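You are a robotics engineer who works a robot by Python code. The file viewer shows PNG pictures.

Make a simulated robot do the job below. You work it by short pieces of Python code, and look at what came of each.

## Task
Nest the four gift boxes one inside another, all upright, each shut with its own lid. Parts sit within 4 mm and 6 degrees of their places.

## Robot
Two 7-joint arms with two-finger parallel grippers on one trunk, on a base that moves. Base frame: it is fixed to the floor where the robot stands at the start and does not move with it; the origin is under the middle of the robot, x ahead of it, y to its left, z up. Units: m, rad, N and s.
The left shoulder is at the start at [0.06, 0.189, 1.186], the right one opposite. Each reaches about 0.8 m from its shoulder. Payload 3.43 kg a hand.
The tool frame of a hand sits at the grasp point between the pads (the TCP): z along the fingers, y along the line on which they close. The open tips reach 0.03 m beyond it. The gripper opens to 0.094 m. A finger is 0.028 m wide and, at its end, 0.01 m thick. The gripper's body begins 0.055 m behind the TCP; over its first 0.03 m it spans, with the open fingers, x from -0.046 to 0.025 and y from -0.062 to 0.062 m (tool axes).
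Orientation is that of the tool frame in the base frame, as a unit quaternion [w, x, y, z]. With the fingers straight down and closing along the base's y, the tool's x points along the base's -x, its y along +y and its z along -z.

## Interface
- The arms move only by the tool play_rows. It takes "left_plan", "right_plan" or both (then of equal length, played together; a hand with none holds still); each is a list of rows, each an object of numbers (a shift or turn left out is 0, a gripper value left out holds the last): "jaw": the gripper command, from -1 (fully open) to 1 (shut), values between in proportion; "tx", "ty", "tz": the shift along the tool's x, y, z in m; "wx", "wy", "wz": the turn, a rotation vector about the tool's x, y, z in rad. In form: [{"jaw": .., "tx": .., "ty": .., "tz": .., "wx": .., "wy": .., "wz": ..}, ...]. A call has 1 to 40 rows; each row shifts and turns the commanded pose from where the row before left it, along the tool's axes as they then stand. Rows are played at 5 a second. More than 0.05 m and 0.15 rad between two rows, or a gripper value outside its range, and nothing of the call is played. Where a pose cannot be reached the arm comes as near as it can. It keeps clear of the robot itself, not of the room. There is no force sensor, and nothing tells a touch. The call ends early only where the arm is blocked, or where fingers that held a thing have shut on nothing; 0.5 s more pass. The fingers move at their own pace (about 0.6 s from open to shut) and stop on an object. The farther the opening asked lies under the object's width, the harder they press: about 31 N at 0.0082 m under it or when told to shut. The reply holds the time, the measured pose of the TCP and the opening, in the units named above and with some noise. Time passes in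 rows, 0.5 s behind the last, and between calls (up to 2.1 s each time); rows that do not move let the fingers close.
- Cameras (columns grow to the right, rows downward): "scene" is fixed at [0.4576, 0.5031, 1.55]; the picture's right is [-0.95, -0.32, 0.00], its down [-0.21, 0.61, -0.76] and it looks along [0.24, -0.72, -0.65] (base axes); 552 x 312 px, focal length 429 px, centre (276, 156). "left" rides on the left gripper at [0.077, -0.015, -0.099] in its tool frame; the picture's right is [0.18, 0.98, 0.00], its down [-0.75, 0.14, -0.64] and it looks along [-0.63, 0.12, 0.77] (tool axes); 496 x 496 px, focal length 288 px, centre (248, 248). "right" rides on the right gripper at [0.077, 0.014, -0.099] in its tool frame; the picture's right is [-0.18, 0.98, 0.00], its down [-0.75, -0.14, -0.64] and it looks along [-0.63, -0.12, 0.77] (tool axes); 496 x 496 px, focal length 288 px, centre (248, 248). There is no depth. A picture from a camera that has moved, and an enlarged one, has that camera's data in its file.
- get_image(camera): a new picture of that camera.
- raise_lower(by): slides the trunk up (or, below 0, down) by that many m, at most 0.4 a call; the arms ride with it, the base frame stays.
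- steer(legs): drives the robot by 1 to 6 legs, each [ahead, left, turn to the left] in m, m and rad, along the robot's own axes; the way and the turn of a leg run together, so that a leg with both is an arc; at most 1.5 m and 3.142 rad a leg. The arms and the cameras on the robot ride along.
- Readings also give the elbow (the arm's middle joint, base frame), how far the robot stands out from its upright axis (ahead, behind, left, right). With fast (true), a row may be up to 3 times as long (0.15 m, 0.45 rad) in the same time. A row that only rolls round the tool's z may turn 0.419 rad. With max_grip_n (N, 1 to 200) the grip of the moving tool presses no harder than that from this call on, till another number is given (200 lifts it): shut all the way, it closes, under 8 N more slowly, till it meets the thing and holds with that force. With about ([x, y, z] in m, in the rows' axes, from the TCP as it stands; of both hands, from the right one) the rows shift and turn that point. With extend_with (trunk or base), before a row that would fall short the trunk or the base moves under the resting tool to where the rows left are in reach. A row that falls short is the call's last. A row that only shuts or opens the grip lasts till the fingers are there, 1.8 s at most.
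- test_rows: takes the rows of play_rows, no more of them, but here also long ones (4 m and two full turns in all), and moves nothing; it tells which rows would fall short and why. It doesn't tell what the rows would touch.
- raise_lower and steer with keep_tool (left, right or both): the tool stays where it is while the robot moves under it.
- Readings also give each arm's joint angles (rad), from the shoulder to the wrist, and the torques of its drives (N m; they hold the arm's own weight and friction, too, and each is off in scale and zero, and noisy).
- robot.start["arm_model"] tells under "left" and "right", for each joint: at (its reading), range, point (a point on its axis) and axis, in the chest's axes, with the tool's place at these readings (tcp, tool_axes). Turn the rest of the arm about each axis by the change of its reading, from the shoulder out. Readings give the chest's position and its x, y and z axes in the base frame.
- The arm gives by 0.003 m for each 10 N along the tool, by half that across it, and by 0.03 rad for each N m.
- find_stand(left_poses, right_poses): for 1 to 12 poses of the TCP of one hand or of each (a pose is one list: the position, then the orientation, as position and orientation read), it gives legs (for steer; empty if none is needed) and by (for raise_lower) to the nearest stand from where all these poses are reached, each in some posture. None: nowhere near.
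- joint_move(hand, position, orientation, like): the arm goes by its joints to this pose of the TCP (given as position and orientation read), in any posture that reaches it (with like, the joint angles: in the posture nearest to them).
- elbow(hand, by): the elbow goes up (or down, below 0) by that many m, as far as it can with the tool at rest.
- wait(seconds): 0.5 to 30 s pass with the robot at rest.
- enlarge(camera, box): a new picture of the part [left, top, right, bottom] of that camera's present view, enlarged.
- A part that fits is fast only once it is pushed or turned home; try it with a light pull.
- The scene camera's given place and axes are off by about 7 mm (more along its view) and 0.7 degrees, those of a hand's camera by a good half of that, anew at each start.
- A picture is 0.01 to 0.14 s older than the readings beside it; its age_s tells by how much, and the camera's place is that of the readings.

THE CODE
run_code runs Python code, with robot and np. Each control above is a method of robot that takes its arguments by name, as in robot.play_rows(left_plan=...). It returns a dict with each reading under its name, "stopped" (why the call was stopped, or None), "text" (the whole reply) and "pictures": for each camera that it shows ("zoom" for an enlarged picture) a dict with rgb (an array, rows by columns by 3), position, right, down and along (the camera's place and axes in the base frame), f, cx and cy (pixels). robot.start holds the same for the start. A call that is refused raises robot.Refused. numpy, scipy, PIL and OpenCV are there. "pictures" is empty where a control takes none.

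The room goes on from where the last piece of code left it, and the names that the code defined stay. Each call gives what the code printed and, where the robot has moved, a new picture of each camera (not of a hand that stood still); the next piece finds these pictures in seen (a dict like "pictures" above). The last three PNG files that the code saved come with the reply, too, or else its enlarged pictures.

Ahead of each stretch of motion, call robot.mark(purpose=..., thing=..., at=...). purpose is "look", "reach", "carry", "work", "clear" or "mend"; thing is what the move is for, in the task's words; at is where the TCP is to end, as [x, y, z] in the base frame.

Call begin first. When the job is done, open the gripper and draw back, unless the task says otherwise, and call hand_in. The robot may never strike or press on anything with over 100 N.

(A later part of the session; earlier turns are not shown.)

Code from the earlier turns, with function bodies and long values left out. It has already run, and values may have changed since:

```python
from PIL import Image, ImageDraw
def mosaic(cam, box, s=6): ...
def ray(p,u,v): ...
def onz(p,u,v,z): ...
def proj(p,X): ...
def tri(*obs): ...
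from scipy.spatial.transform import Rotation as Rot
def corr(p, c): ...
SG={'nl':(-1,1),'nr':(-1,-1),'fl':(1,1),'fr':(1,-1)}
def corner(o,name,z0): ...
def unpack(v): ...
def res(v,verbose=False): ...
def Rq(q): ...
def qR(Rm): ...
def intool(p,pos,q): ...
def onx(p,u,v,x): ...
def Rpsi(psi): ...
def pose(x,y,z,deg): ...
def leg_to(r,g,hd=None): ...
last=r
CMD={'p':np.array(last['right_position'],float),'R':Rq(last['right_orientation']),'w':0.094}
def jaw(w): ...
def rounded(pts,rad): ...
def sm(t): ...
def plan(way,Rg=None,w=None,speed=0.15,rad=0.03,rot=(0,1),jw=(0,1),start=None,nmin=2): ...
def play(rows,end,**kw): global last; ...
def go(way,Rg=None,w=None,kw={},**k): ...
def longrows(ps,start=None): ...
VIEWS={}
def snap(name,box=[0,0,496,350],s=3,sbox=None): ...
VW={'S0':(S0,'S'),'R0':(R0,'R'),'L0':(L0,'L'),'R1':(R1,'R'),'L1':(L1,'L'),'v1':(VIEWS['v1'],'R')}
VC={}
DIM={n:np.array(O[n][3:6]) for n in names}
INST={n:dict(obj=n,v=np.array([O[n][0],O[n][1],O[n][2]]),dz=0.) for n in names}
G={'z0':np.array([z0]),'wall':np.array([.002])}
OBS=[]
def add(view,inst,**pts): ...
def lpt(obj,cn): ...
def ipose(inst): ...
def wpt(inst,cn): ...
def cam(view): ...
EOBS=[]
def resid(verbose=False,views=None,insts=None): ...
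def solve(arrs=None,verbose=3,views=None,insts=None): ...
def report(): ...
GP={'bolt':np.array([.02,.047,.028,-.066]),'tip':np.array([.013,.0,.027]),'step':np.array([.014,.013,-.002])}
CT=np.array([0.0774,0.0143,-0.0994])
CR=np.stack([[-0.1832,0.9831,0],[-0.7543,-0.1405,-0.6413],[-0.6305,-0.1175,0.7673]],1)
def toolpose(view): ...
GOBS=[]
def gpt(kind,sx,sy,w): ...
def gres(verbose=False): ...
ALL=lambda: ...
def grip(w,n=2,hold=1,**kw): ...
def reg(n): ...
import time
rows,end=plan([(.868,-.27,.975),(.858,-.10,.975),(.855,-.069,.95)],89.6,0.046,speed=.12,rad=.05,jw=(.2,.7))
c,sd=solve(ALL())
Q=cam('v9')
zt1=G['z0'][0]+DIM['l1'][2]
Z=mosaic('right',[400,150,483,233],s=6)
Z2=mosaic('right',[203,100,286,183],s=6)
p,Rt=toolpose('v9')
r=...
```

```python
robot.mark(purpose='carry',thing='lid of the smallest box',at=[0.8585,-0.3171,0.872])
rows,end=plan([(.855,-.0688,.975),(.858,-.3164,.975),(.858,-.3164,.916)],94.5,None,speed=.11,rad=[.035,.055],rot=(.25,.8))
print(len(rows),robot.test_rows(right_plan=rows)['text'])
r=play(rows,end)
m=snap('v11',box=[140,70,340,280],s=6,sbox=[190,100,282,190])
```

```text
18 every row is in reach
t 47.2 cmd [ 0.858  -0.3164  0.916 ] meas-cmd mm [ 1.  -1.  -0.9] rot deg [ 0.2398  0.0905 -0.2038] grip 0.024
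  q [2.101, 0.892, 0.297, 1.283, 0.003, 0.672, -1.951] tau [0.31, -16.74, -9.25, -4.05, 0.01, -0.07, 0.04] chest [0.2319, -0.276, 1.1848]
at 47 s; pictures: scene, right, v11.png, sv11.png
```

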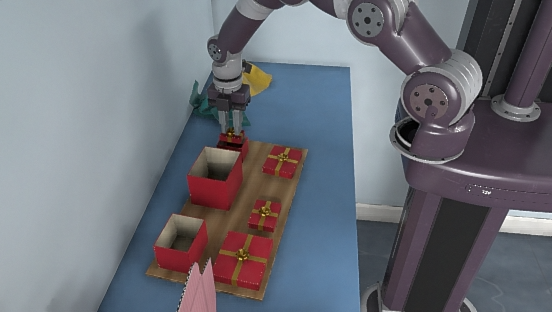

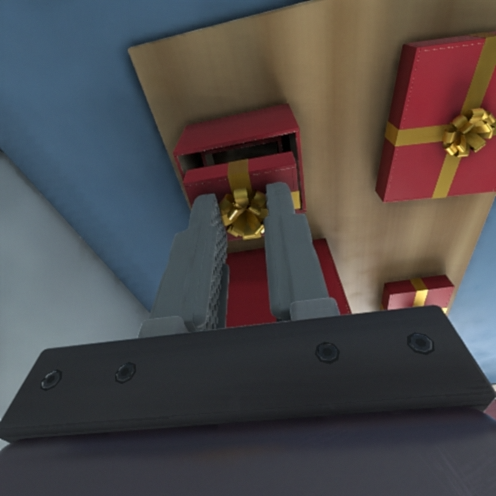

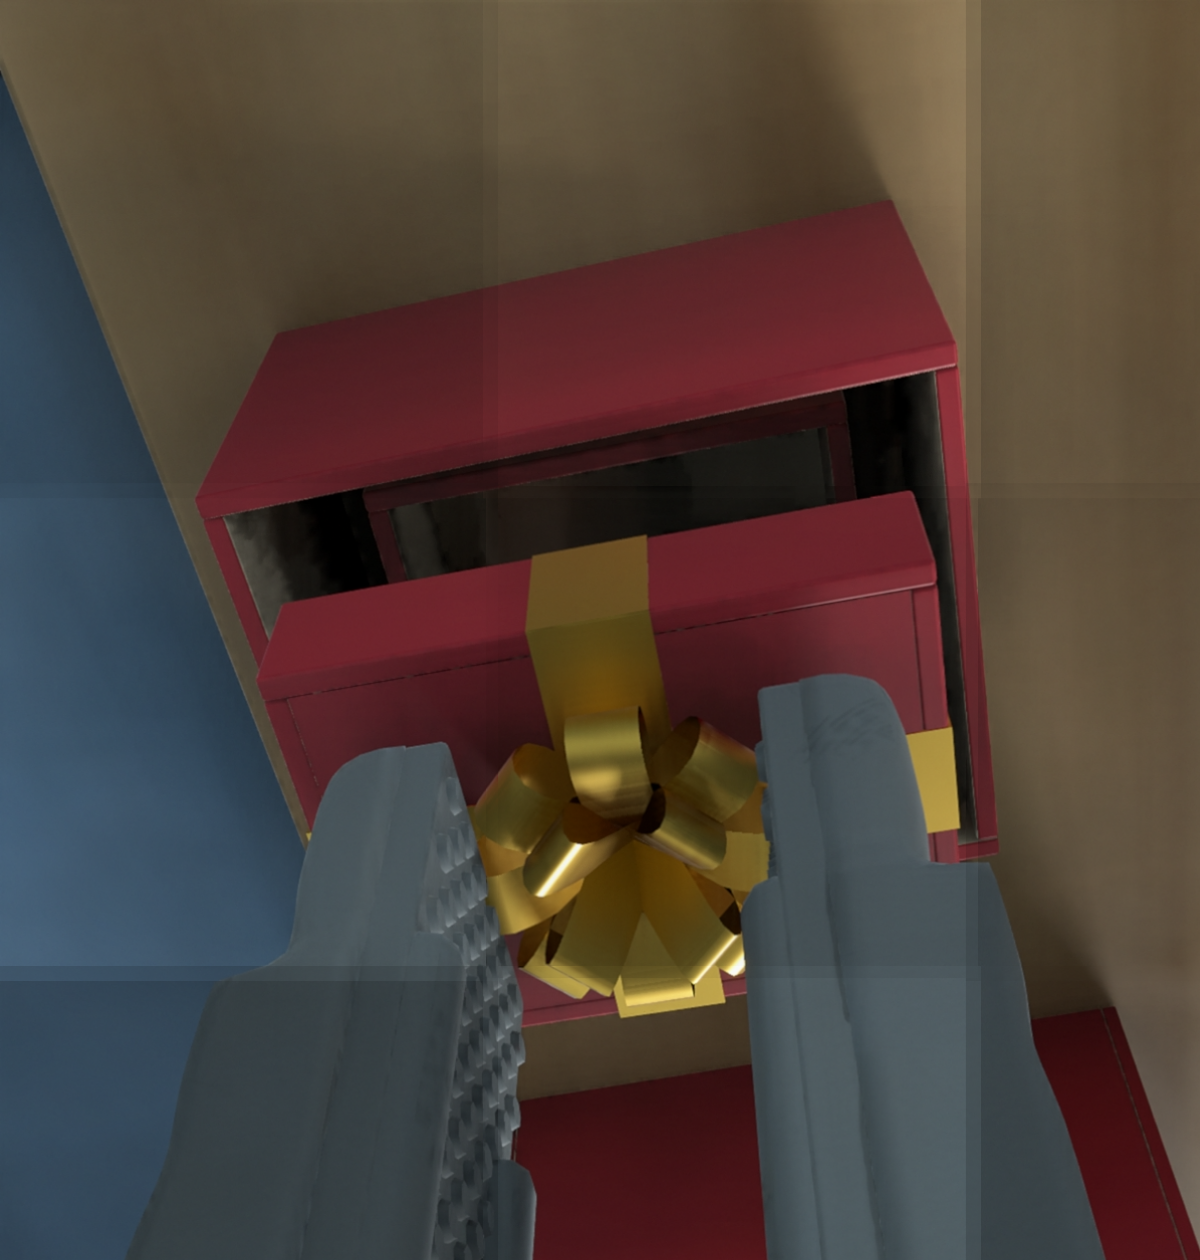

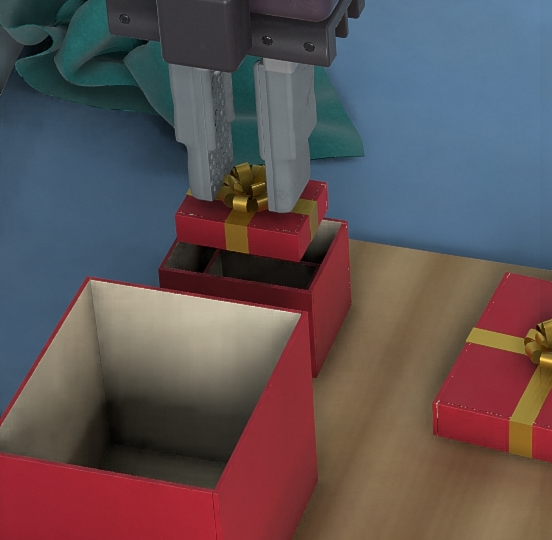

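```python
reg('v11')
add('v11','b2',tfr=(195,499),tnr=(956,343),tnl=(999,853),bfr=(277,333),bnr=(891,199),ifr=(222,516),inr=(936,371),inl=(977,839))
add('v11','b4',bnr=(1116,1006))
add('v11','b1p',ifl=(388,508),ifr=(827,426))
INST['l1h']=dict(obj='l1',v=np.array([.8585,-.3171,np.radians(4.4),.870,0,0]))
add('v11','l1h',tfr=(257,682),tnr=(935,562),bfr=(283,604),bnr=(912,490))
add('sv11','l1h',tfl=(176,213),bfl=(179,241),tnl=(300,233),bnl=(301,262),tnr=(327,182),bnr=(328,208))
for k,sx,sy,uv in [('bo',-1,-1,(124.5,19)),('bi',-1,1,(267.5,41)),('bo',-1,1,(309.5,47))]: GOBS.append(('sv11','v11',k,sx,sy,.024,uv))
from scipy.ndimage import map_coordinates, gaussian_filter, gaussian_filter1d
RED={}
def redmap(view):
    if view not in RED:
        im=gaussian_filter(VW[view][0]['rgb'].astype(np.float32),(0.7,0.7,0))
        RED[view]=im
    return RED[view]
def edge(view,inst,a,b,rng=6,span=(.04,.96),n=60,keep=True,sg=0.6):
    Q=cam(view);A_,B_=proj(Q,wpt(inst,a)),proj(Q,wpt(inst,b));d=(B_-A_)/np.linalg.norm(B_-A_);nn=np.array([-d[1],d[0]])
    im=redmap(view);ts=np.linspace(*span,n);ss=np.arange(-rng-2,rng+2.01,.25);T=[];S_=[];Sg=[]
    for t in ts:
        c0=A_+(B_-A_)*t
        if not(rng+3<c0[0]<im.shape[1]-rng-3 and rng+3<c0[1]<im.shape[0]-rng-3): continue
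        pr=0
        for o in (-1.5,0,1.5):
            P=c0+o*d+ss[:,None]*nn-0.5
            pr=pr+np.stack([map_coordinates(im[...,k],[P[:,1],P[:,0]],order=1) for k in range(3)],1)/3
        ch=(pr[:,0]-pr[:,1])/(pr[:,0]+pr[:,1]+4)
        if abs(ch[:6].mean()-ch[-6:].mean())<0.12 and np.ptp(ch)<0.2: continue
        f_=pr[:,0]-1.2*pr[:,1];g=gaussian_filter1d(f_,3,order=1)
        k=8+np.argmax(np.abs(g[8:-8]));T.append(t);S_.append(ss[k]);Sg.append(np.sign(g[k]))
    T,S_,Sg=np.array(T),np.array(S_),np.array(Sg)
    if len(T)<6: print(view,inst,a,b,'few');return
    best=None;rs=np.random.RandomState(0)
    for _ in range(200):
        i,j=rs.choice(len(T),2,replace=False)
        if Sg[i]!=Sg[j]: continue
        k=(S_[j]-S_[i])/(T[j]-T[i])
        if abs(k)>2*rng: continue
        inl=(np.abs(S_-S_[i]-k*(T-T[i]))<0.7)&(Sg==Sg[i])
        if best is None or inl.sum()>best.sum(): best=inl
    if best is None or best.sum()<6: print(view,inst,a,b,'few');return
    pf=np.polyfit(T[best],S_[best],1);tt=np.array([T[best].min(),T[best].max()]);off=np.polyval(pf,tt)
    pts=A_+np.outer(tt,B_-A_)+np.outer(off,nn)
    print(view,inst,a,b,'n',best.sum(),'t',tt.round(2),'off',off.round(2))
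    if keep:
        EOBS[:]=[e for e in EOBS if e[:4]!=(view,inst,a,b)];EOBS.append((view,inst,a,b,pts,sg))
def edges(view,inst,s,**k):
    for e in s.split(): edge(view,inst,*e.split('-'),**k)
def overlay(view,insts,name='a.png',gamma=1.0,scale=1,inner=True):
    im=Image.fromarray((255*(VW[view][0]['rgb']/255.)**gamma).astype(np.uint8))
    im=im.resize((int(im.width*scale),int(im.height*scale)),Image.LANCZOS);dr=ImageDraw.Draw(im);Q=cam(view)
    for i,col in zip(insts,['lime','cyan','white','yellow']):
        for lv in 'tb'+('i' if i[0]=='b' and inner else ''):
            for c_ in SG:
                u,v=proj(Q,wpt(i,lv+c_))*scale-0.5;dr.line([u-5,v,u+5,v],fill=col);dr.line([u,v-5,u,v+5],fill=col)
    im.save(name)
c,sd=solve([INST['l1h']['v'],VC['v11']],views=['v11','sv11']);print(c,INST['l1h']['v'],sd[:6])
edges('v11','l1h','bfr-bnr bfr-tfr bnr-tnr tnr-tnl tfl-tnl tfr-tfl')
edges('v11','b2','bfr-bnr bfr-tfr bnr-tnr tnr-tnl tfr-tfl ifr-inr')
edges('v11','b1p','ifl-ifr')
edges('v8','b1p','tfr-tfl tnr-tnl tfl-tnl ifr-inr ifr-ifl inr-inl ifl-inl',rng=3)
edges('v8','b2','bnr-bnl tnr-tfr tnl-tfl tfr-tfl inr-inl inr-ifr inl-ifl ifr-ifl bnr-tnr bnl-tnl',rng=3)
edges('v9','l1','bfr-bnr tnr-tnl tfl-tnl tfr-tfl',rng=3)
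edges('sv11','l1h','bfl-bnl',rng=3)
overlay('v11',['l1h','b1p','b2'],gamma=.6)
```

```text
v11 b2 ifr [3.9605 0.3708]
v11 b4 bnr [-3.3064 -1.5447]
v11 b1p ifl [-3.1368 -1.5207]
v11 b1p ifr [-4.7448 -2.6044]
sv11 l1h tfl [-0.1648  3.4804]
sv11 l1h tnl [-0.301   3.0149]
49.59402726766521 [ 0.8579 -0.3168  0.078   0.8697 -0.0091  0.0086] [0.0001 0.0001 0.0033 0.0002 0.0082 0.0061]
v11 l1h bfr bnr n 47 t [0.04 0.96] off [-2.43 -1.58]
v11 l1h bfr tfr n 36 t [0.04 0.96] off [-0.2 -0.6]
v11 l1h bnr tnr n 60 t [0.04 0.96] off [2.06 0.58]
v11 l1h tnr tnl n 28 t [0.04 0.71] off [-0.33  0.91]
v11 l1h tfl tnl n 13 t [0.24 0.62] off [4.47 4.24]
v11 l1h tfr tfl n 23 t [0.04 0.38] off [-0.98  0.35]
v11 b2 bfr bnr n 60 t [0.04 0.96] off [-1.02 -1.13]
v11 b2 bfr tfr n 60 t [0.04 0.96] off [1.9 3. ]
v11 b2 bnr tnr n 60 t [0.04 0.96] off [ 0.24 -0.04]
v11 b2 tnr tnl n 60 t [0.04 0.96] off [-0.68 -0.54]
v11 b2 tfr tfl n 22 t [0.04 0.37] off [2.55 2.86]
v11 b2 ifr inr n 57 t [0.04 0.96] off [-1.52 -2.36]
v11 b1p ifl ifr n 60 t [0.04 0.96] off [2.97 3.07]
v8 b1p tfr tfl n 60 t [0.04 0.96] off [0.94 1.19]
v8 b1p tnr tnl n 60 t [0.04 0.96] off [-1.23 -0.83]
v8 b1p tfl tnl n 60 t [0.04 0.96] off [0.42 0.57]
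v8 b1p ifr inr n 60 t [0.04 0.96] off [-1.13 -1.43]
v8 b1p ifr ifl n 60 t [0.04 0.96] off [0.89 1.25]
v8 b1p inr inl n 58 t [0.04 0.96] off [-1.01 -0.06]
v8 b1p ifl inl n 60 t [0.04 0.96] off [0.48 0.54]
v8 b2 bnr bnl n 60 t [0.04 0.96] off [0.01 0.41]
v8 b2 tnr tfr n 60 t [0.04 0.96] off [0.69 1.17]
v8 b2 tnl tfl n 60 t [0.04 0.96] off [-0.66  0.24]
v8 b2 tfr tfl n 29 t [0.04 0.96] off [0.7  0.88]
v8 b2 inr inl n 60 t [0.04 0.96] off [-0.68 -0.24]
v8 b2 inr ifr n 60 t [0.04 0.96] off [1.2  1.56]
v8 b2 inl ifl n 60 t [0.04 0.96] off [-0.35  0.21]
v8 b2 ifr ifl n 40 t [0.04 0.65] off [1.19 1.34]
v8 b2 bnr tnr n 60 t [0.04 0.96] off [-0.09  0.45]
v8 b2 bnl tnl n 60 t [0.04 0.96] off [ 0.4  -0.13]
v9 l1 bfr bnr n 48 t [0.04 0.96] off [-0.43 -1.48]
v9 l1 tnr tnl n 44 t [0.04 0.96] off [-0.34 -0.76]
v9 l1 tfl tnl n 48 t [0.04 0.96] off [0.85 0.34]
v9 l1 tfr tfl n 44 t [0.04 0.96] off [-0.64 -1.02]
sv11 l1h bfl bnl n 49 t [0.04 0.96] off [-0.2   1.79]
at 47 s; pictures: a.png
```

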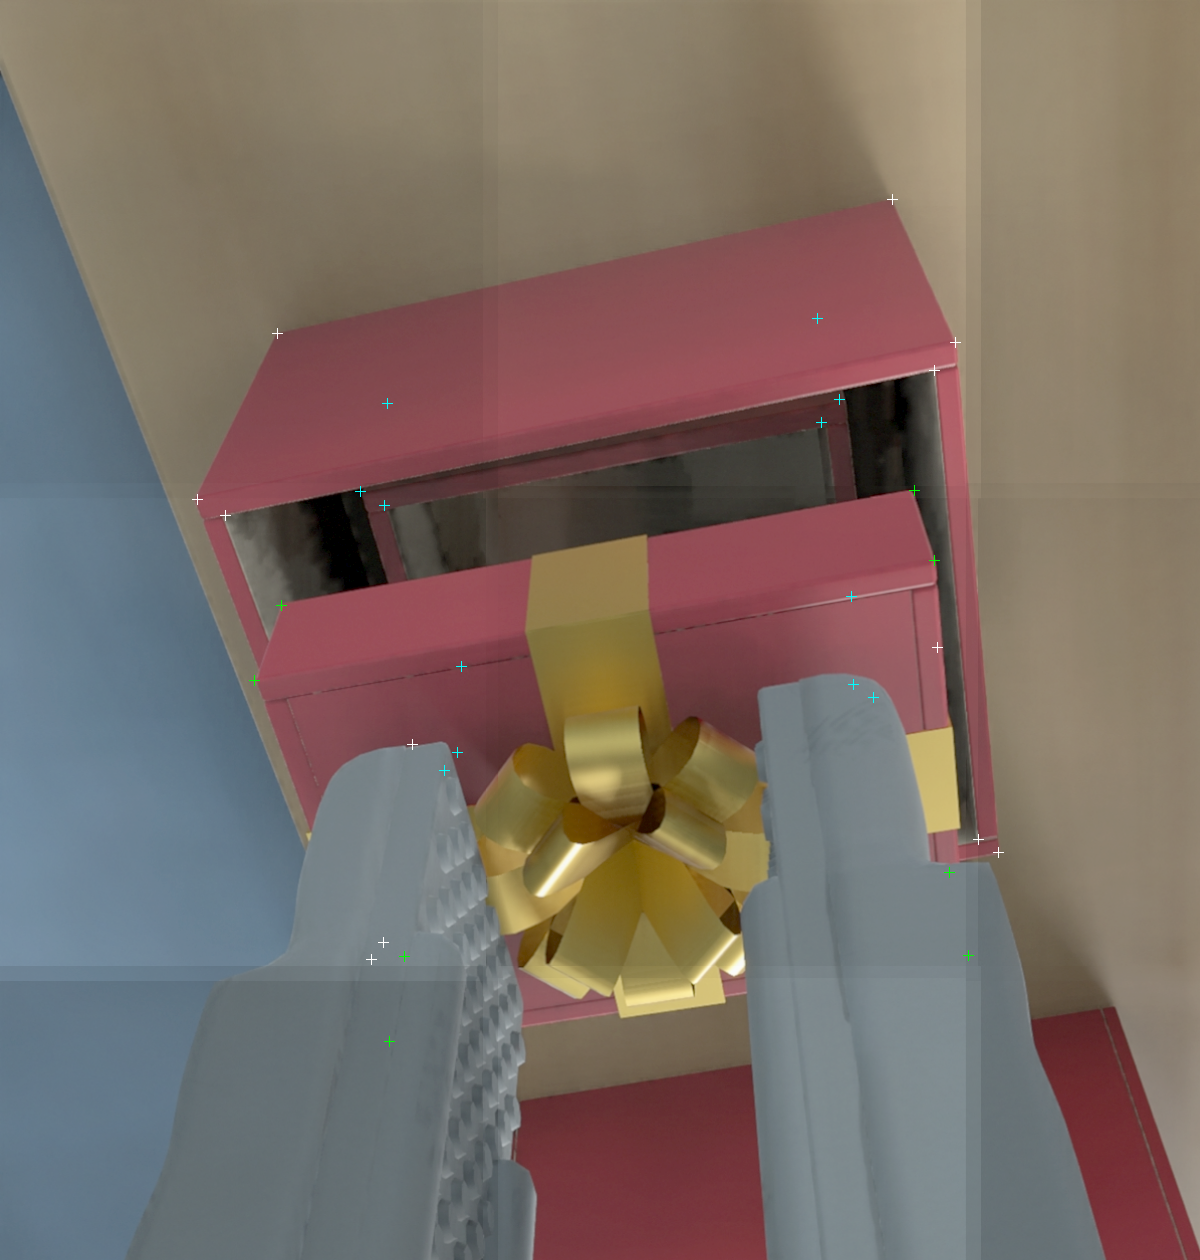

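```python
OBS[:]=[o for o in OBS if (o[0],o[1],o[2]) not in [('sv11','l1h','tfl'),('sv11','l1h','tnl')]]
t0=time.time()
c,sd=solve(ALL(),verbose=2.5);print(c,time.time()-t0);report()
def delta(a,b,turn=0):
    pa,Ra=ipose(a);pb,Rb=ipose(b);Rb=Rb@Rot.from_rotvec([0,0,np.radians(turn)]).as_matrix()
    print('shift mm',(pb-pa)*1000,'turn deg',np.degrees(Rot.from_matrix(Rb@Ra.T).as_rotvec()))
delta('l1h','b1p',90)
def toolerr(v):
    p,Rt=toolpose(v);cm=VIEWS[v]['cmd'];print(v,'tool-cmd',(p-cm['p'])*1000,np.degrees(Rot.from_matrix(Rt@cm['R'].T).as_rotvec()))
for v in ['v6','v7','v8','v9','v11']: toolerr(v)
```

```text
S0 b4 tnl [2.3702 1.2494]
S0 b4 bnr [ 0.0835 -3.5589]
S0 l2 tnl [-2.4381  2.7714]
S0 l2 tfr [-2.5402 -1.5308]
R0 l4 tnr [1.4717 2.9323]
R0 bd bnr [-1.3132  2.4315]
v1 b1 tnr [-0.2074 -2.6088]
v1 b1 bfr [-3.1083  1.7851]
v2 b1a ifl [-1.8866  4.2405]
v2 b4 inr [2.658  0.0889]
sv6 b1h tnr [-3.6565  0.5462]
sv6 b1h bnr [-2.8104  0.1322]
v8 b2 inr [-2.1044 -1.5357]
v9 l1 tfl [3.0138 0.7104]
v11 b2 inl [2.0285 1.648 ]
167.7681270092537 14.448351860046387
{'S': array([ 0.001 , -0.0019,  0.0078,  0.0157, -0.0052, -0.0112]), 'R': array([ 0.0007, -0.003 , -0.0003,  0.0005,  0.0044,  0.001 ]), 'L': array([-0.0008,  0.0007, -0.0051, -0.0005,  0.0008,  0.0012])} {'z0': array([0.8104]), 'wall': array([0.002])}
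b4 [ 93.1155 109.969   91.8013]
b3 [73.0914 89.4047 69.2034]
b2 [69.6952 53.685  47.3717]
b1 [33.6135 49.6943 26.1935]
l3 [79.706  95.3603 18.2909]
l2 [59.4866 75.6729 16.219 ]
l4 [ 99.5796 115.6437  19.6936]
bd [244.9724 478.7297  -6.9705]
l1 [55.7095 39.6752 14.4819]
b4 [ 0.8373 -0.1732  0.09  ] 5.16
b3 [0.8245 0.0214 0.0885] 5.07
b2 [ 0.8589 -0.3168  0.0898] 5.14
b1 [ 0.7157 -0.2266  0.0852] 4.88
l3 [ 0.7207 -0.3234  0.0049] 0.28
l2 [ 0.699  -0.1306  0.0925] 5.3
l4 [ 0.699  -0.0001  0.0919] 5.27
bd [ 0.7753 -0.1585  0.091 ] 5.21
l1 [ 0.8551 -0.069  -0.015 ] -0.86
b1a [ 0.7437 -0.2386  0.0802] 4.6
b1g [ 0.7436 -0.238   0.0766] 4.39
b1h [ 0.8593 -0.3181 -1.482   0.8762  0.008  -0.0002] -84.91
b1p [ 0.8585 -0.317  -1.4948] -85.65
l1h [ 0.8583 -0.3168  0.0723  0.8691 -0.0022 -0.0005] 4.14
shift mm [  0.2603  -0.2713 -56.7455] turn deg [0.1253 0.029  0.2135]
v6 tool-cmd [ 0.487  -0.9429  1.3858] [0.0659 0.335  0.2924]
v7 tool-cmd [-0.2242 -0.8881  2.2197] [-0.0972 -0.0013 -0.0788]
v8 tool-cmd [ 0.744  -0.5638  0.3501] [ 0.0003  0.0801 -0.1015]
v9 tool-cmd [-0.0589  0.775  -0.2413] [ 0.0388  0.2851 -0.2846]
v11 tool-cmd [ 0.4248 -0.5009 -0.3242] [ 0.2723  0.197  -0.3581]
at 47 s; pictures: none, as the robot has not moved
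```

```python
def held(inst,view):
    p,Rt=toolpose(view);q,Ro=ipose(inst);return Rt.T@(q-p),Rt.T@Ro
def setpose(inst,obj,p,Rm):
    yaw=np.arctan2(Rm[1,0]-Rm[0,1],Rm[0,0]+Rm[1,1]);tv=Rot.from_matrix(Rm@Rot.from_rotvec([0,0,-yaw]).as_matrix()).as_rotvec()
    INST[inst]=dict(obj=obj,v=np.array([p[0],p[1],yaw,p[2],tv[0],tv[1]]))
def carry(inst,obj,H,view):
    p,Rt=toolpose(view);setpose(inst,obj,p+Rt@H[0],Rt@H[1])
H=held('l1h','v11');print(H)
r=go([(.8583,-.3167,.8890)],94.7,None,speed=.03)
m=snap('v12',box=[140,70,340,280],s=6,sbox=[190,100,282,190]);reg('v12')
for rg in (16,4):
    edges('v12','b2','bfr-bnr bfr-tfr bnr-tnr tnr-tnl tfr-tfl',rng=rg)
    solve([VC['v12']],views=['v12'])
carry('l1i','l1',H,'v12');delta('l1i','b1p',90);toolerr('v12')
overlay('v12',['l1i','b1p','b2'],name='v12.png',gamma=.7)
```

```text
(array([0.0001, 0.    , 0.0466]), array([[ 0.    , -1.    , -0.0072],
       [-1.    , -0.    ,  0.0034],
       [-0.0034,  0.0072, -1.    ]]))
t 48.5 cmd [ 0.8583 -0.3167  0.889 ] meas-cmd mm [-0.6 -0.1  0.1] rot deg [-0.3305  0.1486 -0.0799] grip 0.024
  q [2.098, 0.949, 0.311, 1.251, -0.009, 0.63, -1.946] tau [0.16, -17.03, -9.17, -3.85, -0.02, -0.09, 0.05] chest [0.2319, -0.2761, 1.1848]
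v12 b2 bfr bnr n 60 t [0.04 0.96] off [-0.39  0.88]
v12 b2 bfr tfr n 60 t [0.04 0.96] off [3.42 4.59]
v12 b2 bnr tnr n 60 t [0.04 0.96] off [-1.39 -1.54]
v12 b2 tnr tnl n 57 t [0.04 0.93] off [-4.84 -2.94]
v12 b2 tfr tfl n 43 t [0.04 0.69] off [8.94 8.68]
v12 b2 bfr bnr n 60 t [0.04 0.96] off [-0.76 -0.27]
v12 b2 bfr tfr n 60 t [0.04 0.96] off [-0.65 -0.01]
v12 b2 bnr tnr n 60 t [0.04 0.96] off [0.41 0.76]
v12 b2 tnr tnl n 60 t [0.04 0.96] off [-0.84 -0.29]
v12 b2 tfr tfl n 42 t [0.04 0.68] off [0.06 0.54]
shift mm [  0.2118  -0.4452 -30.5351] turn deg [ 0.6006  0.0764 -0.2455]
v12 tool-cmd [0.133  0.358  0.4657] [-0.2041  0.1503 -0.0999]
at 49 s; pictures: scene, right, sv12.png, v12.png
```

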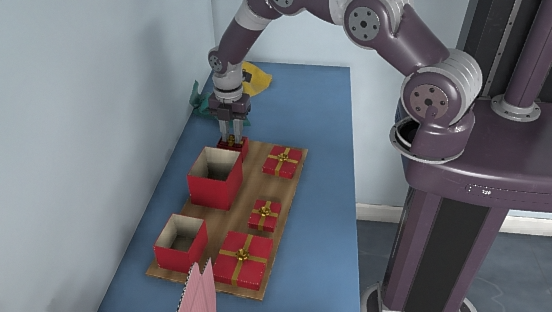

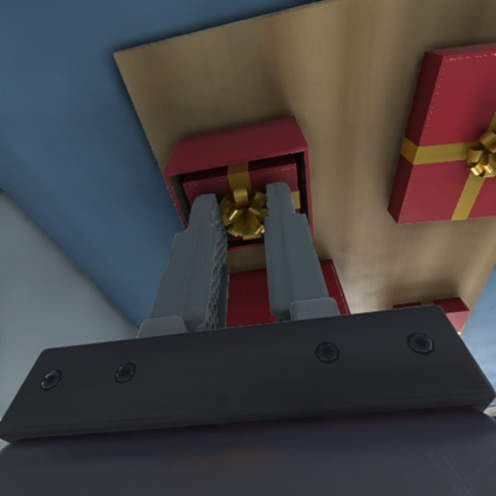

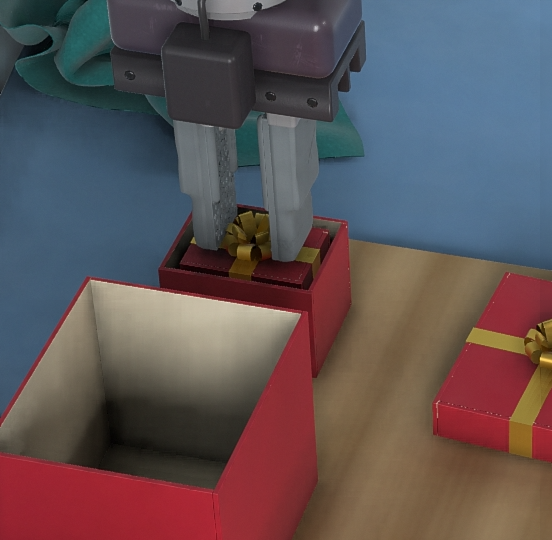

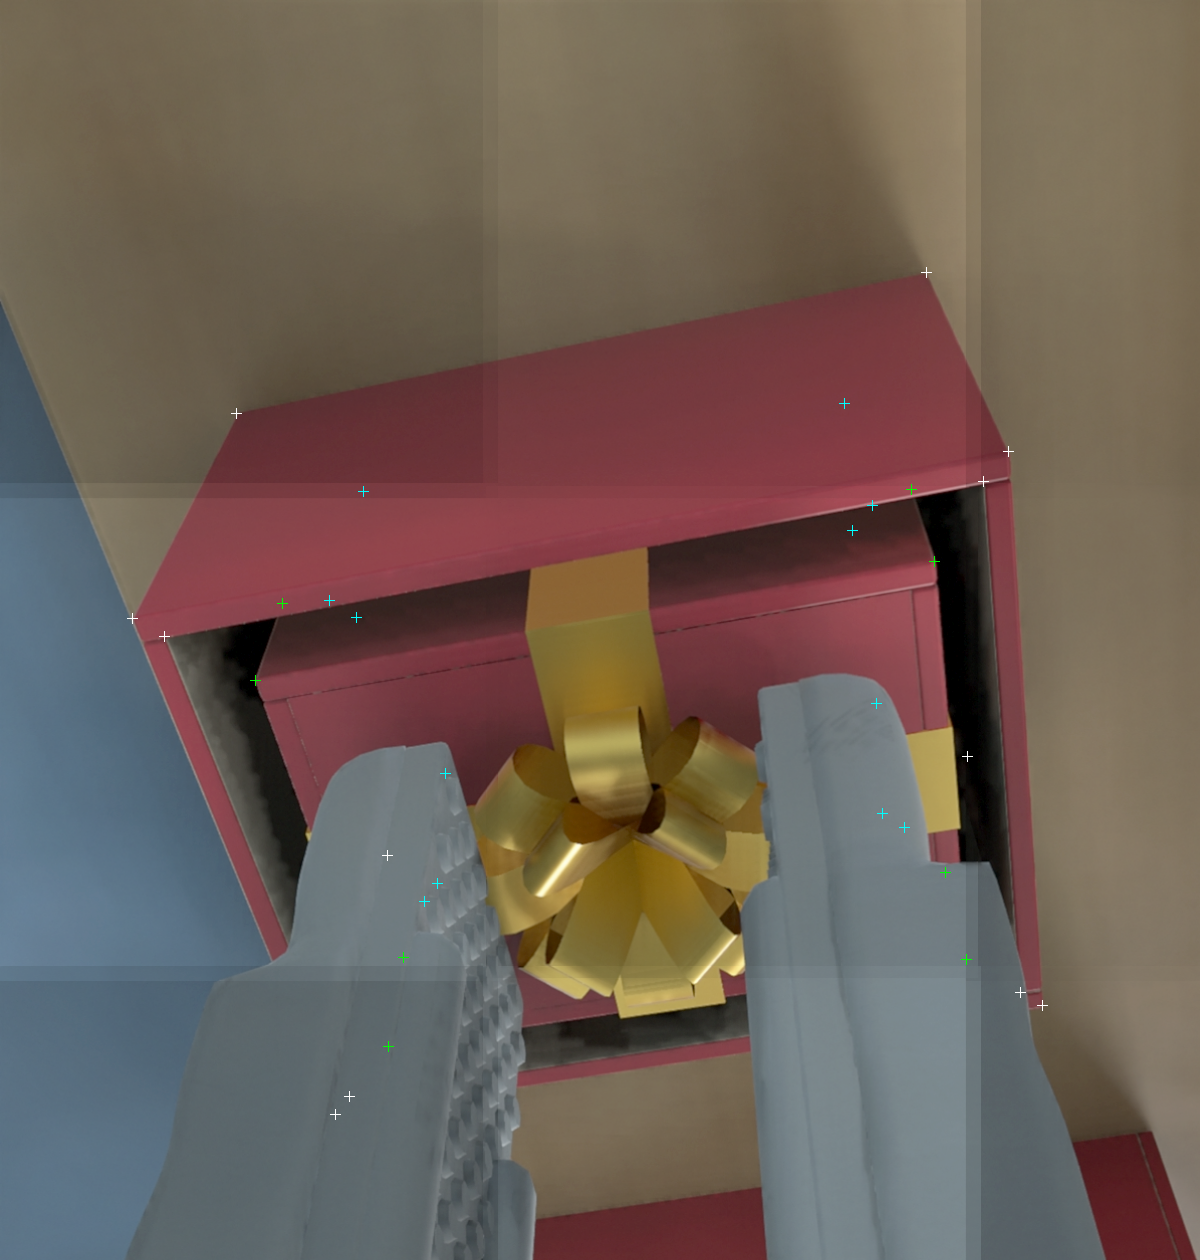

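```python
robot.mark(purpose='work',thing='lid of the smallest box',at=[0.8585,-0.317,0.871])
t0_=np.array(last['right_joint torques'])
r=go([(.8585,-.3171,.8865),(.8585,-.3171,.8805)],94.55,None,speed=.012,rad=.001)
dt=np.array(r['right_joint torques'])-t0_;print(dt)
if dt[1]+dt[2]+dt[3]<2.0:
    r=go([(.8585,-.3171,.8705)],None,None,speed=.015)
def look(name,ref,es,box=[140,70,340,280],s=6,sbox=None,rng=(16,4)):
    snap(name,box=box,s=s,sbox=sbox);reg(name)
    for rg in rng:
        edges(name,ref,es,rng=rg);solve([VC[name]],views=[name])
    toolerr(name)
look('v13','b2','bfr-bnr bfr-tfr bnr-tnr tnr-tnl tfr-tfl',box=[130,100,330,300],sbox=[190,100,282,190])
carry('l1i','l1',H,'v13');delta('l1i','b1p',90)
overlay('v13',['l1i','b1p','b2'],name='v13.png',gamma=.7)
```

```text
t 49.6 cmd [ 0.8585 -0.3171  0.8805] meas-cmd mm [ 0.7 -2.1  1.9] rot deg [-0.3303  0.1491  0.0701] grip 0.024
  q [2.1, 0.974, 0.311, 1.234, -0.009, 0.623, -1.95] tau [0.1, -16.35, -9.64, -4.46, -0.03, 0.05, 0.03] chest [0.2319, -0.2761, 1.1848]
[-0.06  0.68 -0.47 -0.61 -0.01  0.14 -0.02]
t 50.5 cmd [ 0.8585 -0.3171  0.8705] meas-cmd mm [ 0.8 -1.5  3.9] rot deg [-0.2461  0.0713  0.0701] grip 0.024
  q [2.101, 0.997, 0.312, 1.218, -0.009, 0.614, -1.951] tau [-0.08, -13.03, -7.34, -3.1, -0.09, -0.02, 0.08] chest [0.2308, -0.2753, 1.1859]
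v13 b2 bfr bnr n 60 t [0.04 0.96] off [-6.91 -7.19]
v13 b2 bfr tfr n 40 t [0.04 0.65] off [15.98 16.01]
v13 b2 bnr tnr n 60 t [0.04 0.96] off [ 9.84 11.04]
v13 b2 tnr tnl n 59 t [0.06 0.96] off [12.12  9.93]
v13 b2 tfr tfl n 27 t [0.06 0.46] off [-5.08 -4.43]
edge v13 b2 bfr tfr [8.9838 9.6527]
edge v13 b2 bnr tnr [0.707  3.1462]
v13 b2 bfr bnr n 60 t [0.04 0.96] off [0.6  0.54]
v13 b2 bfr tfr few
v13 b2 bnr tnr n 60 t [0.04 0.96] off [0.63 2.97]
v13 b2 tnr tnl n 60 t [0.04 0.96] off [-1.11 -1.92]
v13 b2 tfr tfl n 28 t [0.07 0.49] off [-1.25 -1.27]
edge v13 b2 bfr tfr [8.8135 9.5375]
edge v13 b2 bnr tnr [0.5521 3.1774]
v13 tool-cmd [ 1.0521 -2.144   6.0016] [-0.2219  0.3815  0.1916]
shift mm [ -0.7201   2.4718 -17.572 ] turn deg [ 0.6178 -0.1541 -0.3878]
at 51 s; pictures: scene, right, sv13.png, v13.png
```

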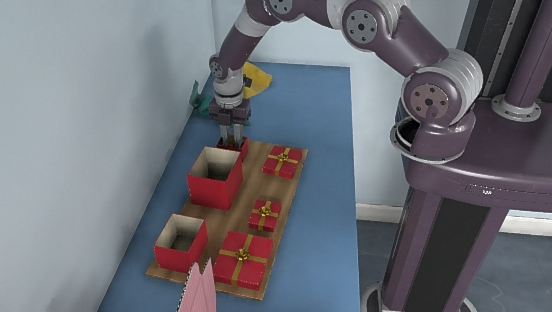

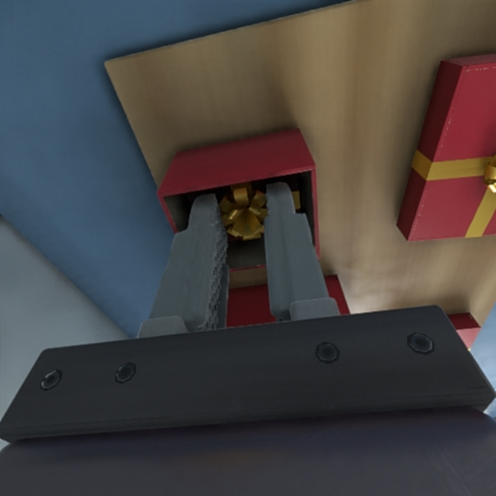

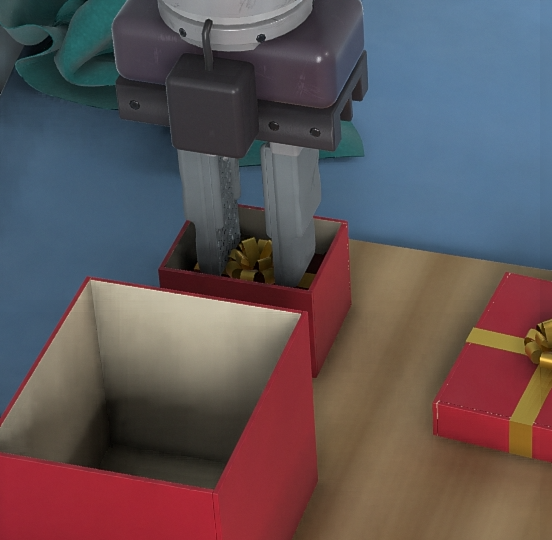

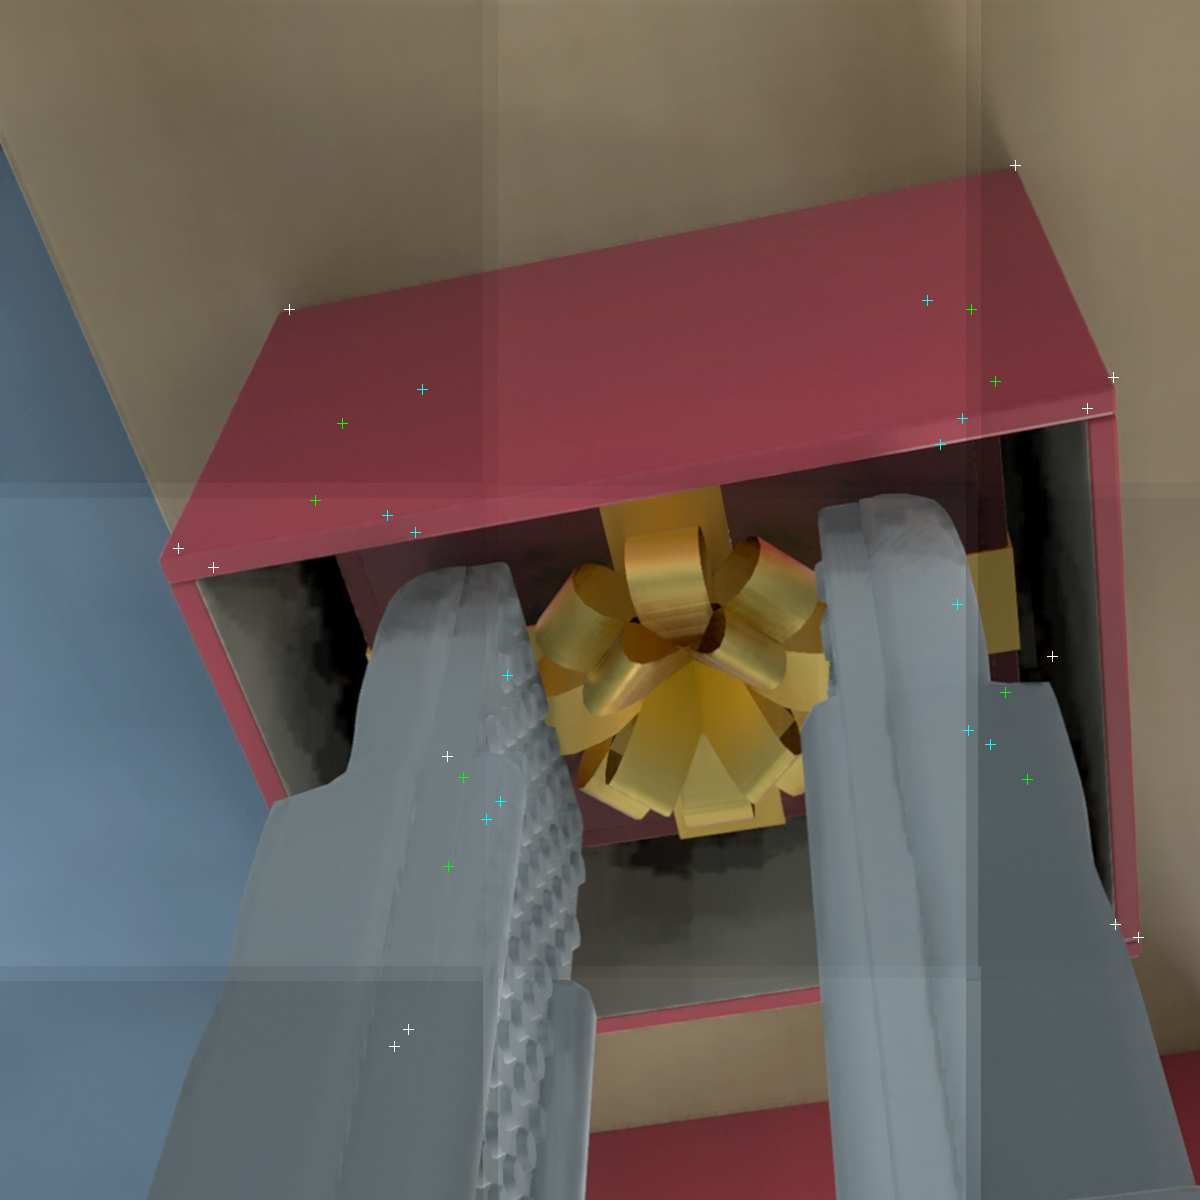

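```python
EOBS[:]=[e for e in EOBS if e[0]!='v13']
add('v13','b2',tfr=(159,562),bfr=(281,311),bnr=(1015,166),tnr=(1116,385),tnl=(1141,954),ifr=(195,581),inr=(1088,419))
solve([VC['v13']],views=['v13'])
edges('v13','b2','bfr-bnr bfr-tfr bnr-tnr tnr-tnl tfr-tfl tfl-tnl',rng=5);solve([VC['v13']],views=['v13'])
toolerr('v13');carry('l1i','l1',H,'v13');delta('l1i','b1p',90)
print('home would be',-(DIM['b1'][2]+.002-DIM['l1'][2])*1000)
```

```text
v13 b2 bfr [-2.2791  2.2665]
v13 b2 bfr bnr n 60 t [0.04 0.96] off [-0.58  0.37]
v13 b2 bfr tfr n 60 t [0.04 0.96] off [-0.24  1.21]
v13 b2 bnr tnr n 60 t [0.04 0.96] off [1.57 0.84]
v13 b2 tnr tnl n 60 t [0.04 0.96] off [-0.42  0.08]
v13 b2 tfr tfl n 30 t [0.04 0.49] off [0.92 1.78]
v13 b2 tfl tnl n 19 t [0.29 0.57] off [1.23 1.51]
v13 b2 bfr [-3.1019  2.7505]
v13 tool-cmd [ 0.4386 -1.3168  2.7902] [-0.1057  0.1317  0.0448]
shift mm [ -0.3091   1.5498 -14.3592] turn deg [ 0.5024  0.0954 -0.2399]
home would be -13.711576893199625
at 51 s; pictures: none, as the robot has not moved
```

```python
robot.mark(purpose='work',thing='lid of the smallest box',at=[0.8585,-0.3171,0.868])
r=go([(.8585,-.3168,.868)],None,None,speed=.01)
snap('v14',box=[130,100,330,300],s=6);reg('v14')
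def seed(view,like):
    # start this view's pose from another view's fitted pose, plus the commanded change
    p,Rt=toolpose(like) if isinstance(like,str) else like
    P=corr(VW[view][0],np.zeros(6));Rm=np.stack([P['right'],P['down'],P['along']],1)
    VC[view][:3]=Rm.T@(p+Rt@CT-P['position']);VC[view][3:]=Rot.from_matrix(Rm.T@Rt@CR).as_rotvec()
seed('v14','v13')
for rg in (14,4):
    edges('v14','b2','bfr-bnr bfr-tfr bnr-tnr tnr-tnl tfr-tfl',rng=rg);solve([VC['v14']],views=['v14'])
toolerr('v14');carry('l1i','l1',H,'v14');delta('l1i','b1p',90)
overlay('v14',['l1i','b1p','b2'],name='v14.png',gamma=.7)
```

```text
t 51.1 cmd [ 0.8585 -0.3168  0.868 ] meas-cmd mm [ 1.1 -1.7  6.1] rot deg [-0.4145  0.2268  0.0701] grip 0.024
  q [2.1, 1.002, 0.309, 1.211, -0.01, 0.621, -1.946] tau [-0.75, -11.1, -6.52, -3.0, 0.26, -0.57, 0.01] chest [0.2306, -0.2752, 1.1859]
v14 b2 bfr bnr n 60 t [0.04 0.96] off [0.11 0.14]
v14 b2 bfr tfr n 60 t [0.04 0.96] off [-1.81 -1.17]
v14 b2 bnr tnr n 60 t [0.04 0.96] off [-0.44 -2.18]
v14 b2 tnr tnl n 60 t [0.04 0.96] off [-3.57 -3.  ]
v14 b2 tfr tfl n 30 t [0.04 0.49] off [-0.91 -0.17]
v14 b2 bfr bnr n 60 t [0.04 0.96] off [-0.79 -0.39]
v14 b2 bfr tfr n 60 t [0.04 0.96] off [-0.83  0.04]
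v14 b2 bnr tnr n 60 t [0.04 0.96] off [0.82 0.61]
v14 b2 tnr tnl n 60 t [0.04 0.96] off [-0.72 -0.46]
v14 b2 tfr tfl n 29 t [0.04 0.48] off [-0.03  0.39]
v14 tool-cmd [ 0.623  -1.5118  5.0767] [-0.1948  0.1933  0.0316]
shift mm [ -0.4434   1.5172 -14.1462] turn deg [ 0.5914  0.0336 -0.2271]
at 51 s; pictures: scene, v14.png
```

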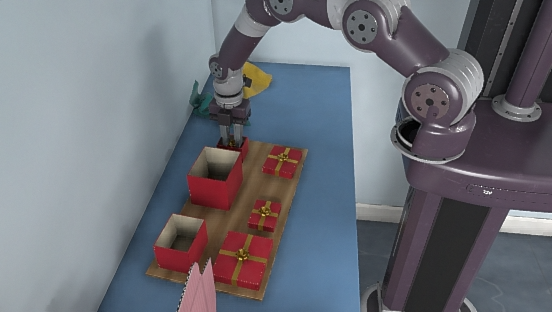

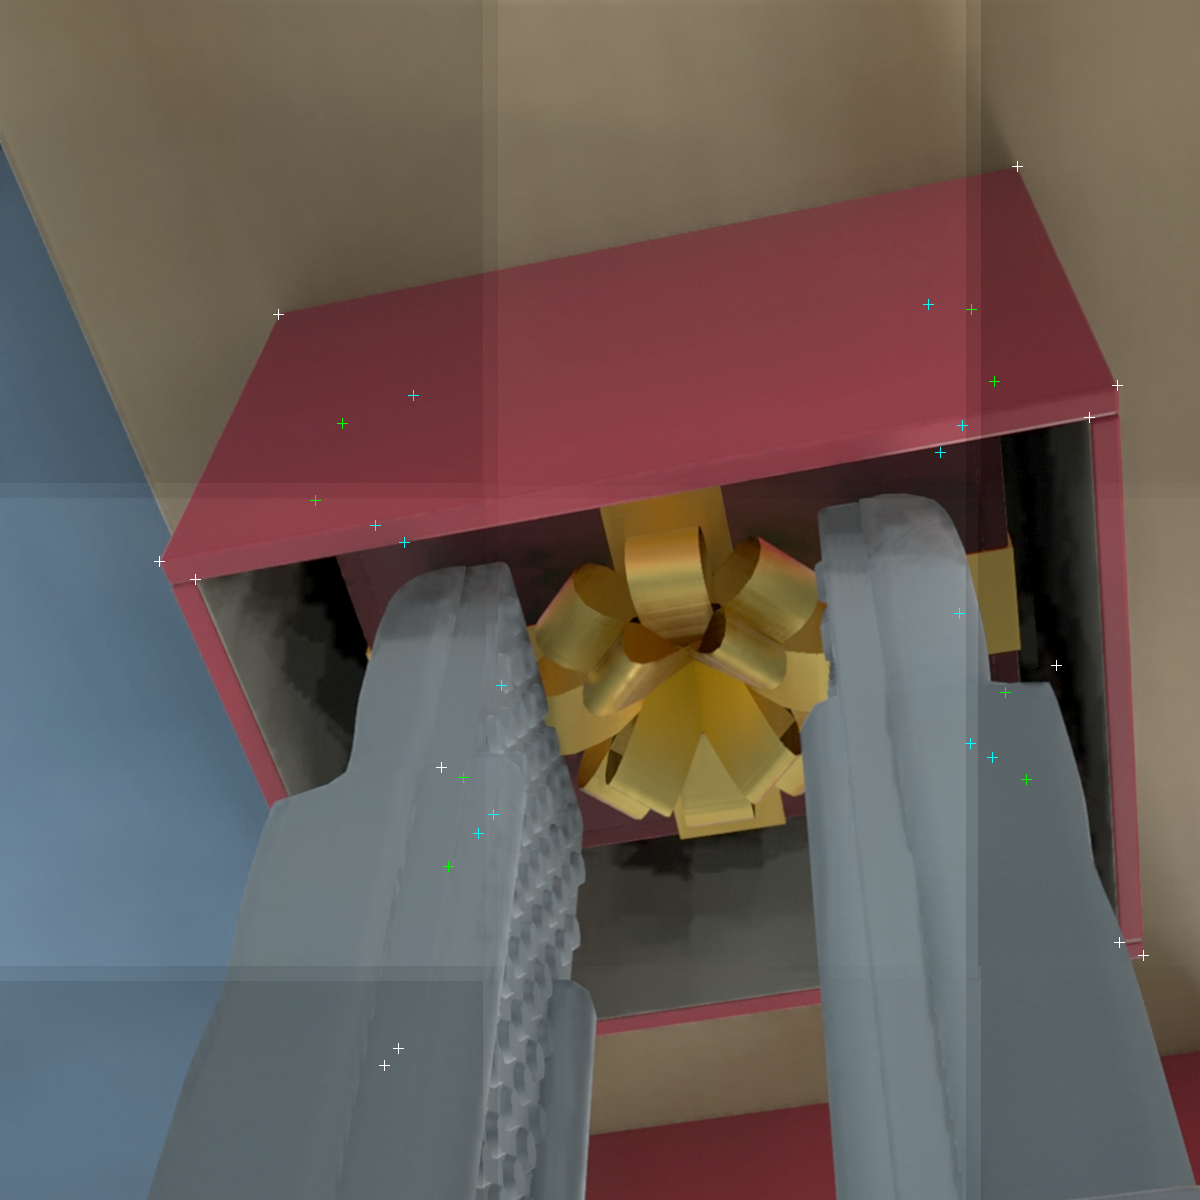

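```python
robot.mark(purpose='reach',thing='second gift box',at=[0.8586,-0.3163,0.8735])
r=go([(.8586,-.3163,.8730)],None,None,speed=.012)
r=go([(.8586,-.3163,.8735)],95.1,0.042,nmin=3)
r=grip(0.0515,n=1,hold=0)
look('v15','b2','bfr-bnr bfr-tfr bnr-tnr tfl-tnl',box=[130,100,330,300],sbox=[190,100,282,190])
```

```text
t 51.9 cmd [ 0.8586 -0.3163  0.873 ] meas-cmd mm [ 2.1 -2.6  1.5] rot deg [-0.4145  0.2268  0.0701] grip 0.024
  q [2.1, 0.997, 0.311, 1.216, -0.01, 0.62, -1.946] tau [-0.67, -16.57, -8.75, -3.62, 0.13, -0.16, -0.01] chest [0.2306, -0.275, 1.1854]
t 52.9 cmd [ 0.8586 -0.3163  0.8735] meas-cmd mm [ 0.2 -1.8  0.4] rot deg [-0.2537  0.232  -0.4799] grip 0.0423
  q [2.098, 0.993, 0.314, 1.22, -0.009, 0.616, -1.948] tau [0.23, -16.58, -9.24, -3.98, -0.03, 0.0, 0.02] chest [0.2317, -0.2752, 1.186]
t 58.1 cmd [ 0.8586 -0.3163  0.8735] meas-cmd mm [ 0.  -2.1  0.2] rot deg [-0.0846  0.0774  0.0904] grip 0.0467
  q [2.1, 0.991, 0.314, 1.223, -0.003, 0.613, -1.958] tau [0.1, -16.66, -9.06, -4.09, 0.0, -0.05, 0.0] chest [0.2317, -0.2752, 1.186]
v15 b2 bfr bnr n 60 t [0.04 0.96] off [12.54 11.89]
v15 b2 bfr tfr n 59 t [0.06 0.96] off [-0.11 -3.31]
v15 b2 bnr tnr n 60 t [0.04 0.96] off [10.13  8.08]
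v15 b2 tfl tnl n 46 t [0.1 0.8] off [4.77 2.42]
edge v15 b2 bfr bnr [3.715  2.5508]
v15 b2 bfr bnr n 60 t [0.04 0.96] off [3.7  2.59]
v15 b2 bfr tfr n 60 t [0.04 0.96] off [2.47 0.21]
v15 b2 bnr tnr n 60 t [0.04 0.96] off [-0.36 -0.71]
v15 b2 tfl tnl n 46 t [0.1 0.8] off [-0.17 -1.51]
edge v15 b2 bfr bnr [3.6032 2.6033]
v15 tool-cmd [ 0.4775 -0.9493  1.5907] [-0.4472  0.3247  0.0134]
at 58 s; pictures: scene, right, v15.png, sv15.png
```

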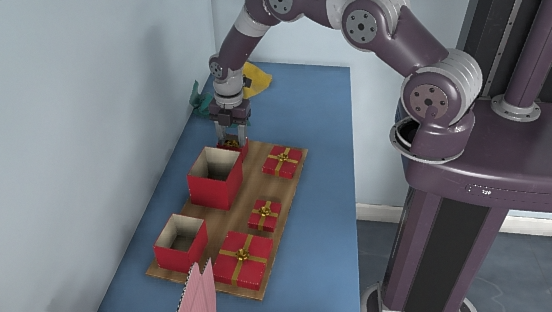

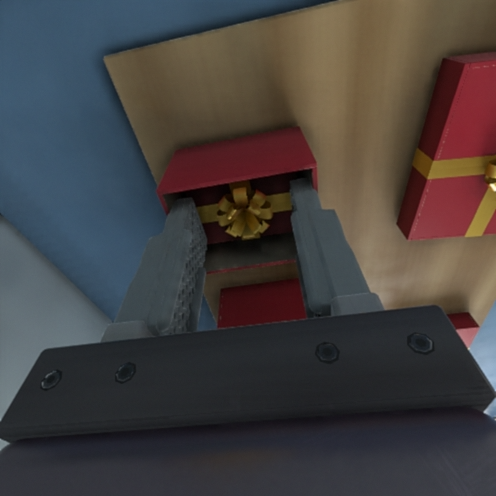

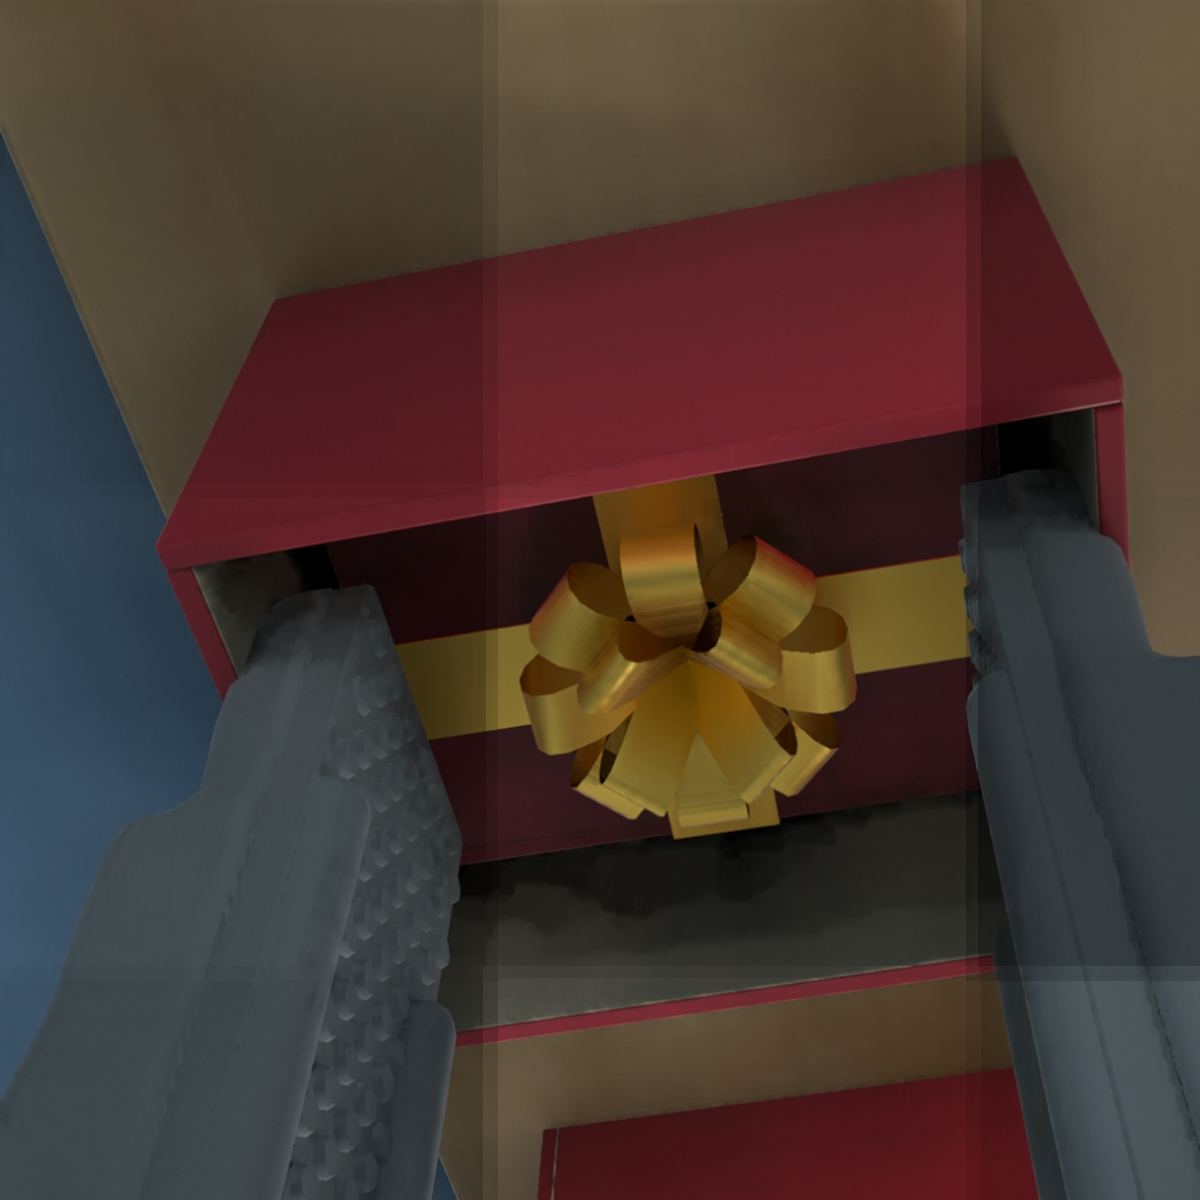

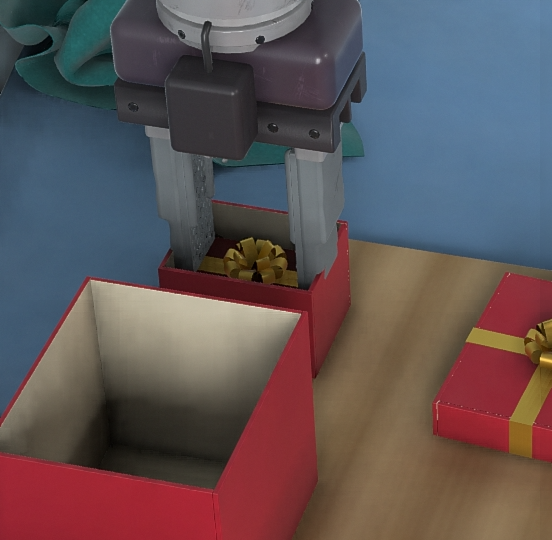

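```python
EOBS[:]=[e for e in EOBS if e[0]!='v15']
H2=held('b2','v15')
robot.mark(purpose='carry',thing='second gift box',at=[0.8245,0.0214,0.876])
rows,end=plan([(.8586,-.3163,.988),(.8245,.0214,.988),(.8245,.0214,.960)],5.1,None,speed=.075,rad=[.03,.028],rot=(.25,.95))
t=robot.test_rows(right_plan=rows)['text'];print(len(rows),t)
if t.startswith('every'):
    r=play(rows,end)
    m=snap('v16',box=[100,50,370,320],s=5,sbox=[136,160,236,290]);reg('v16')
```

```text
31 every row is in reach
t 64.6 cmd [0.8245 0.0214 0.96  ] meas-cmd mm [ 1.6 -2.1  0.2] rot deg [-0.0102  0.229  -0.1707] grip 0.0467
  q [1.368, 0.784, 0.246, 1.415, 0.005, 0.698, 0.337] tau [-0.14, -15.19, -9.36, -4.6, -0.01, -0.09, 0.06] chest [0.2309, -0.275, 1.1869]
at 65 s; pictures: scene, right, v16.png, sv16.png
```

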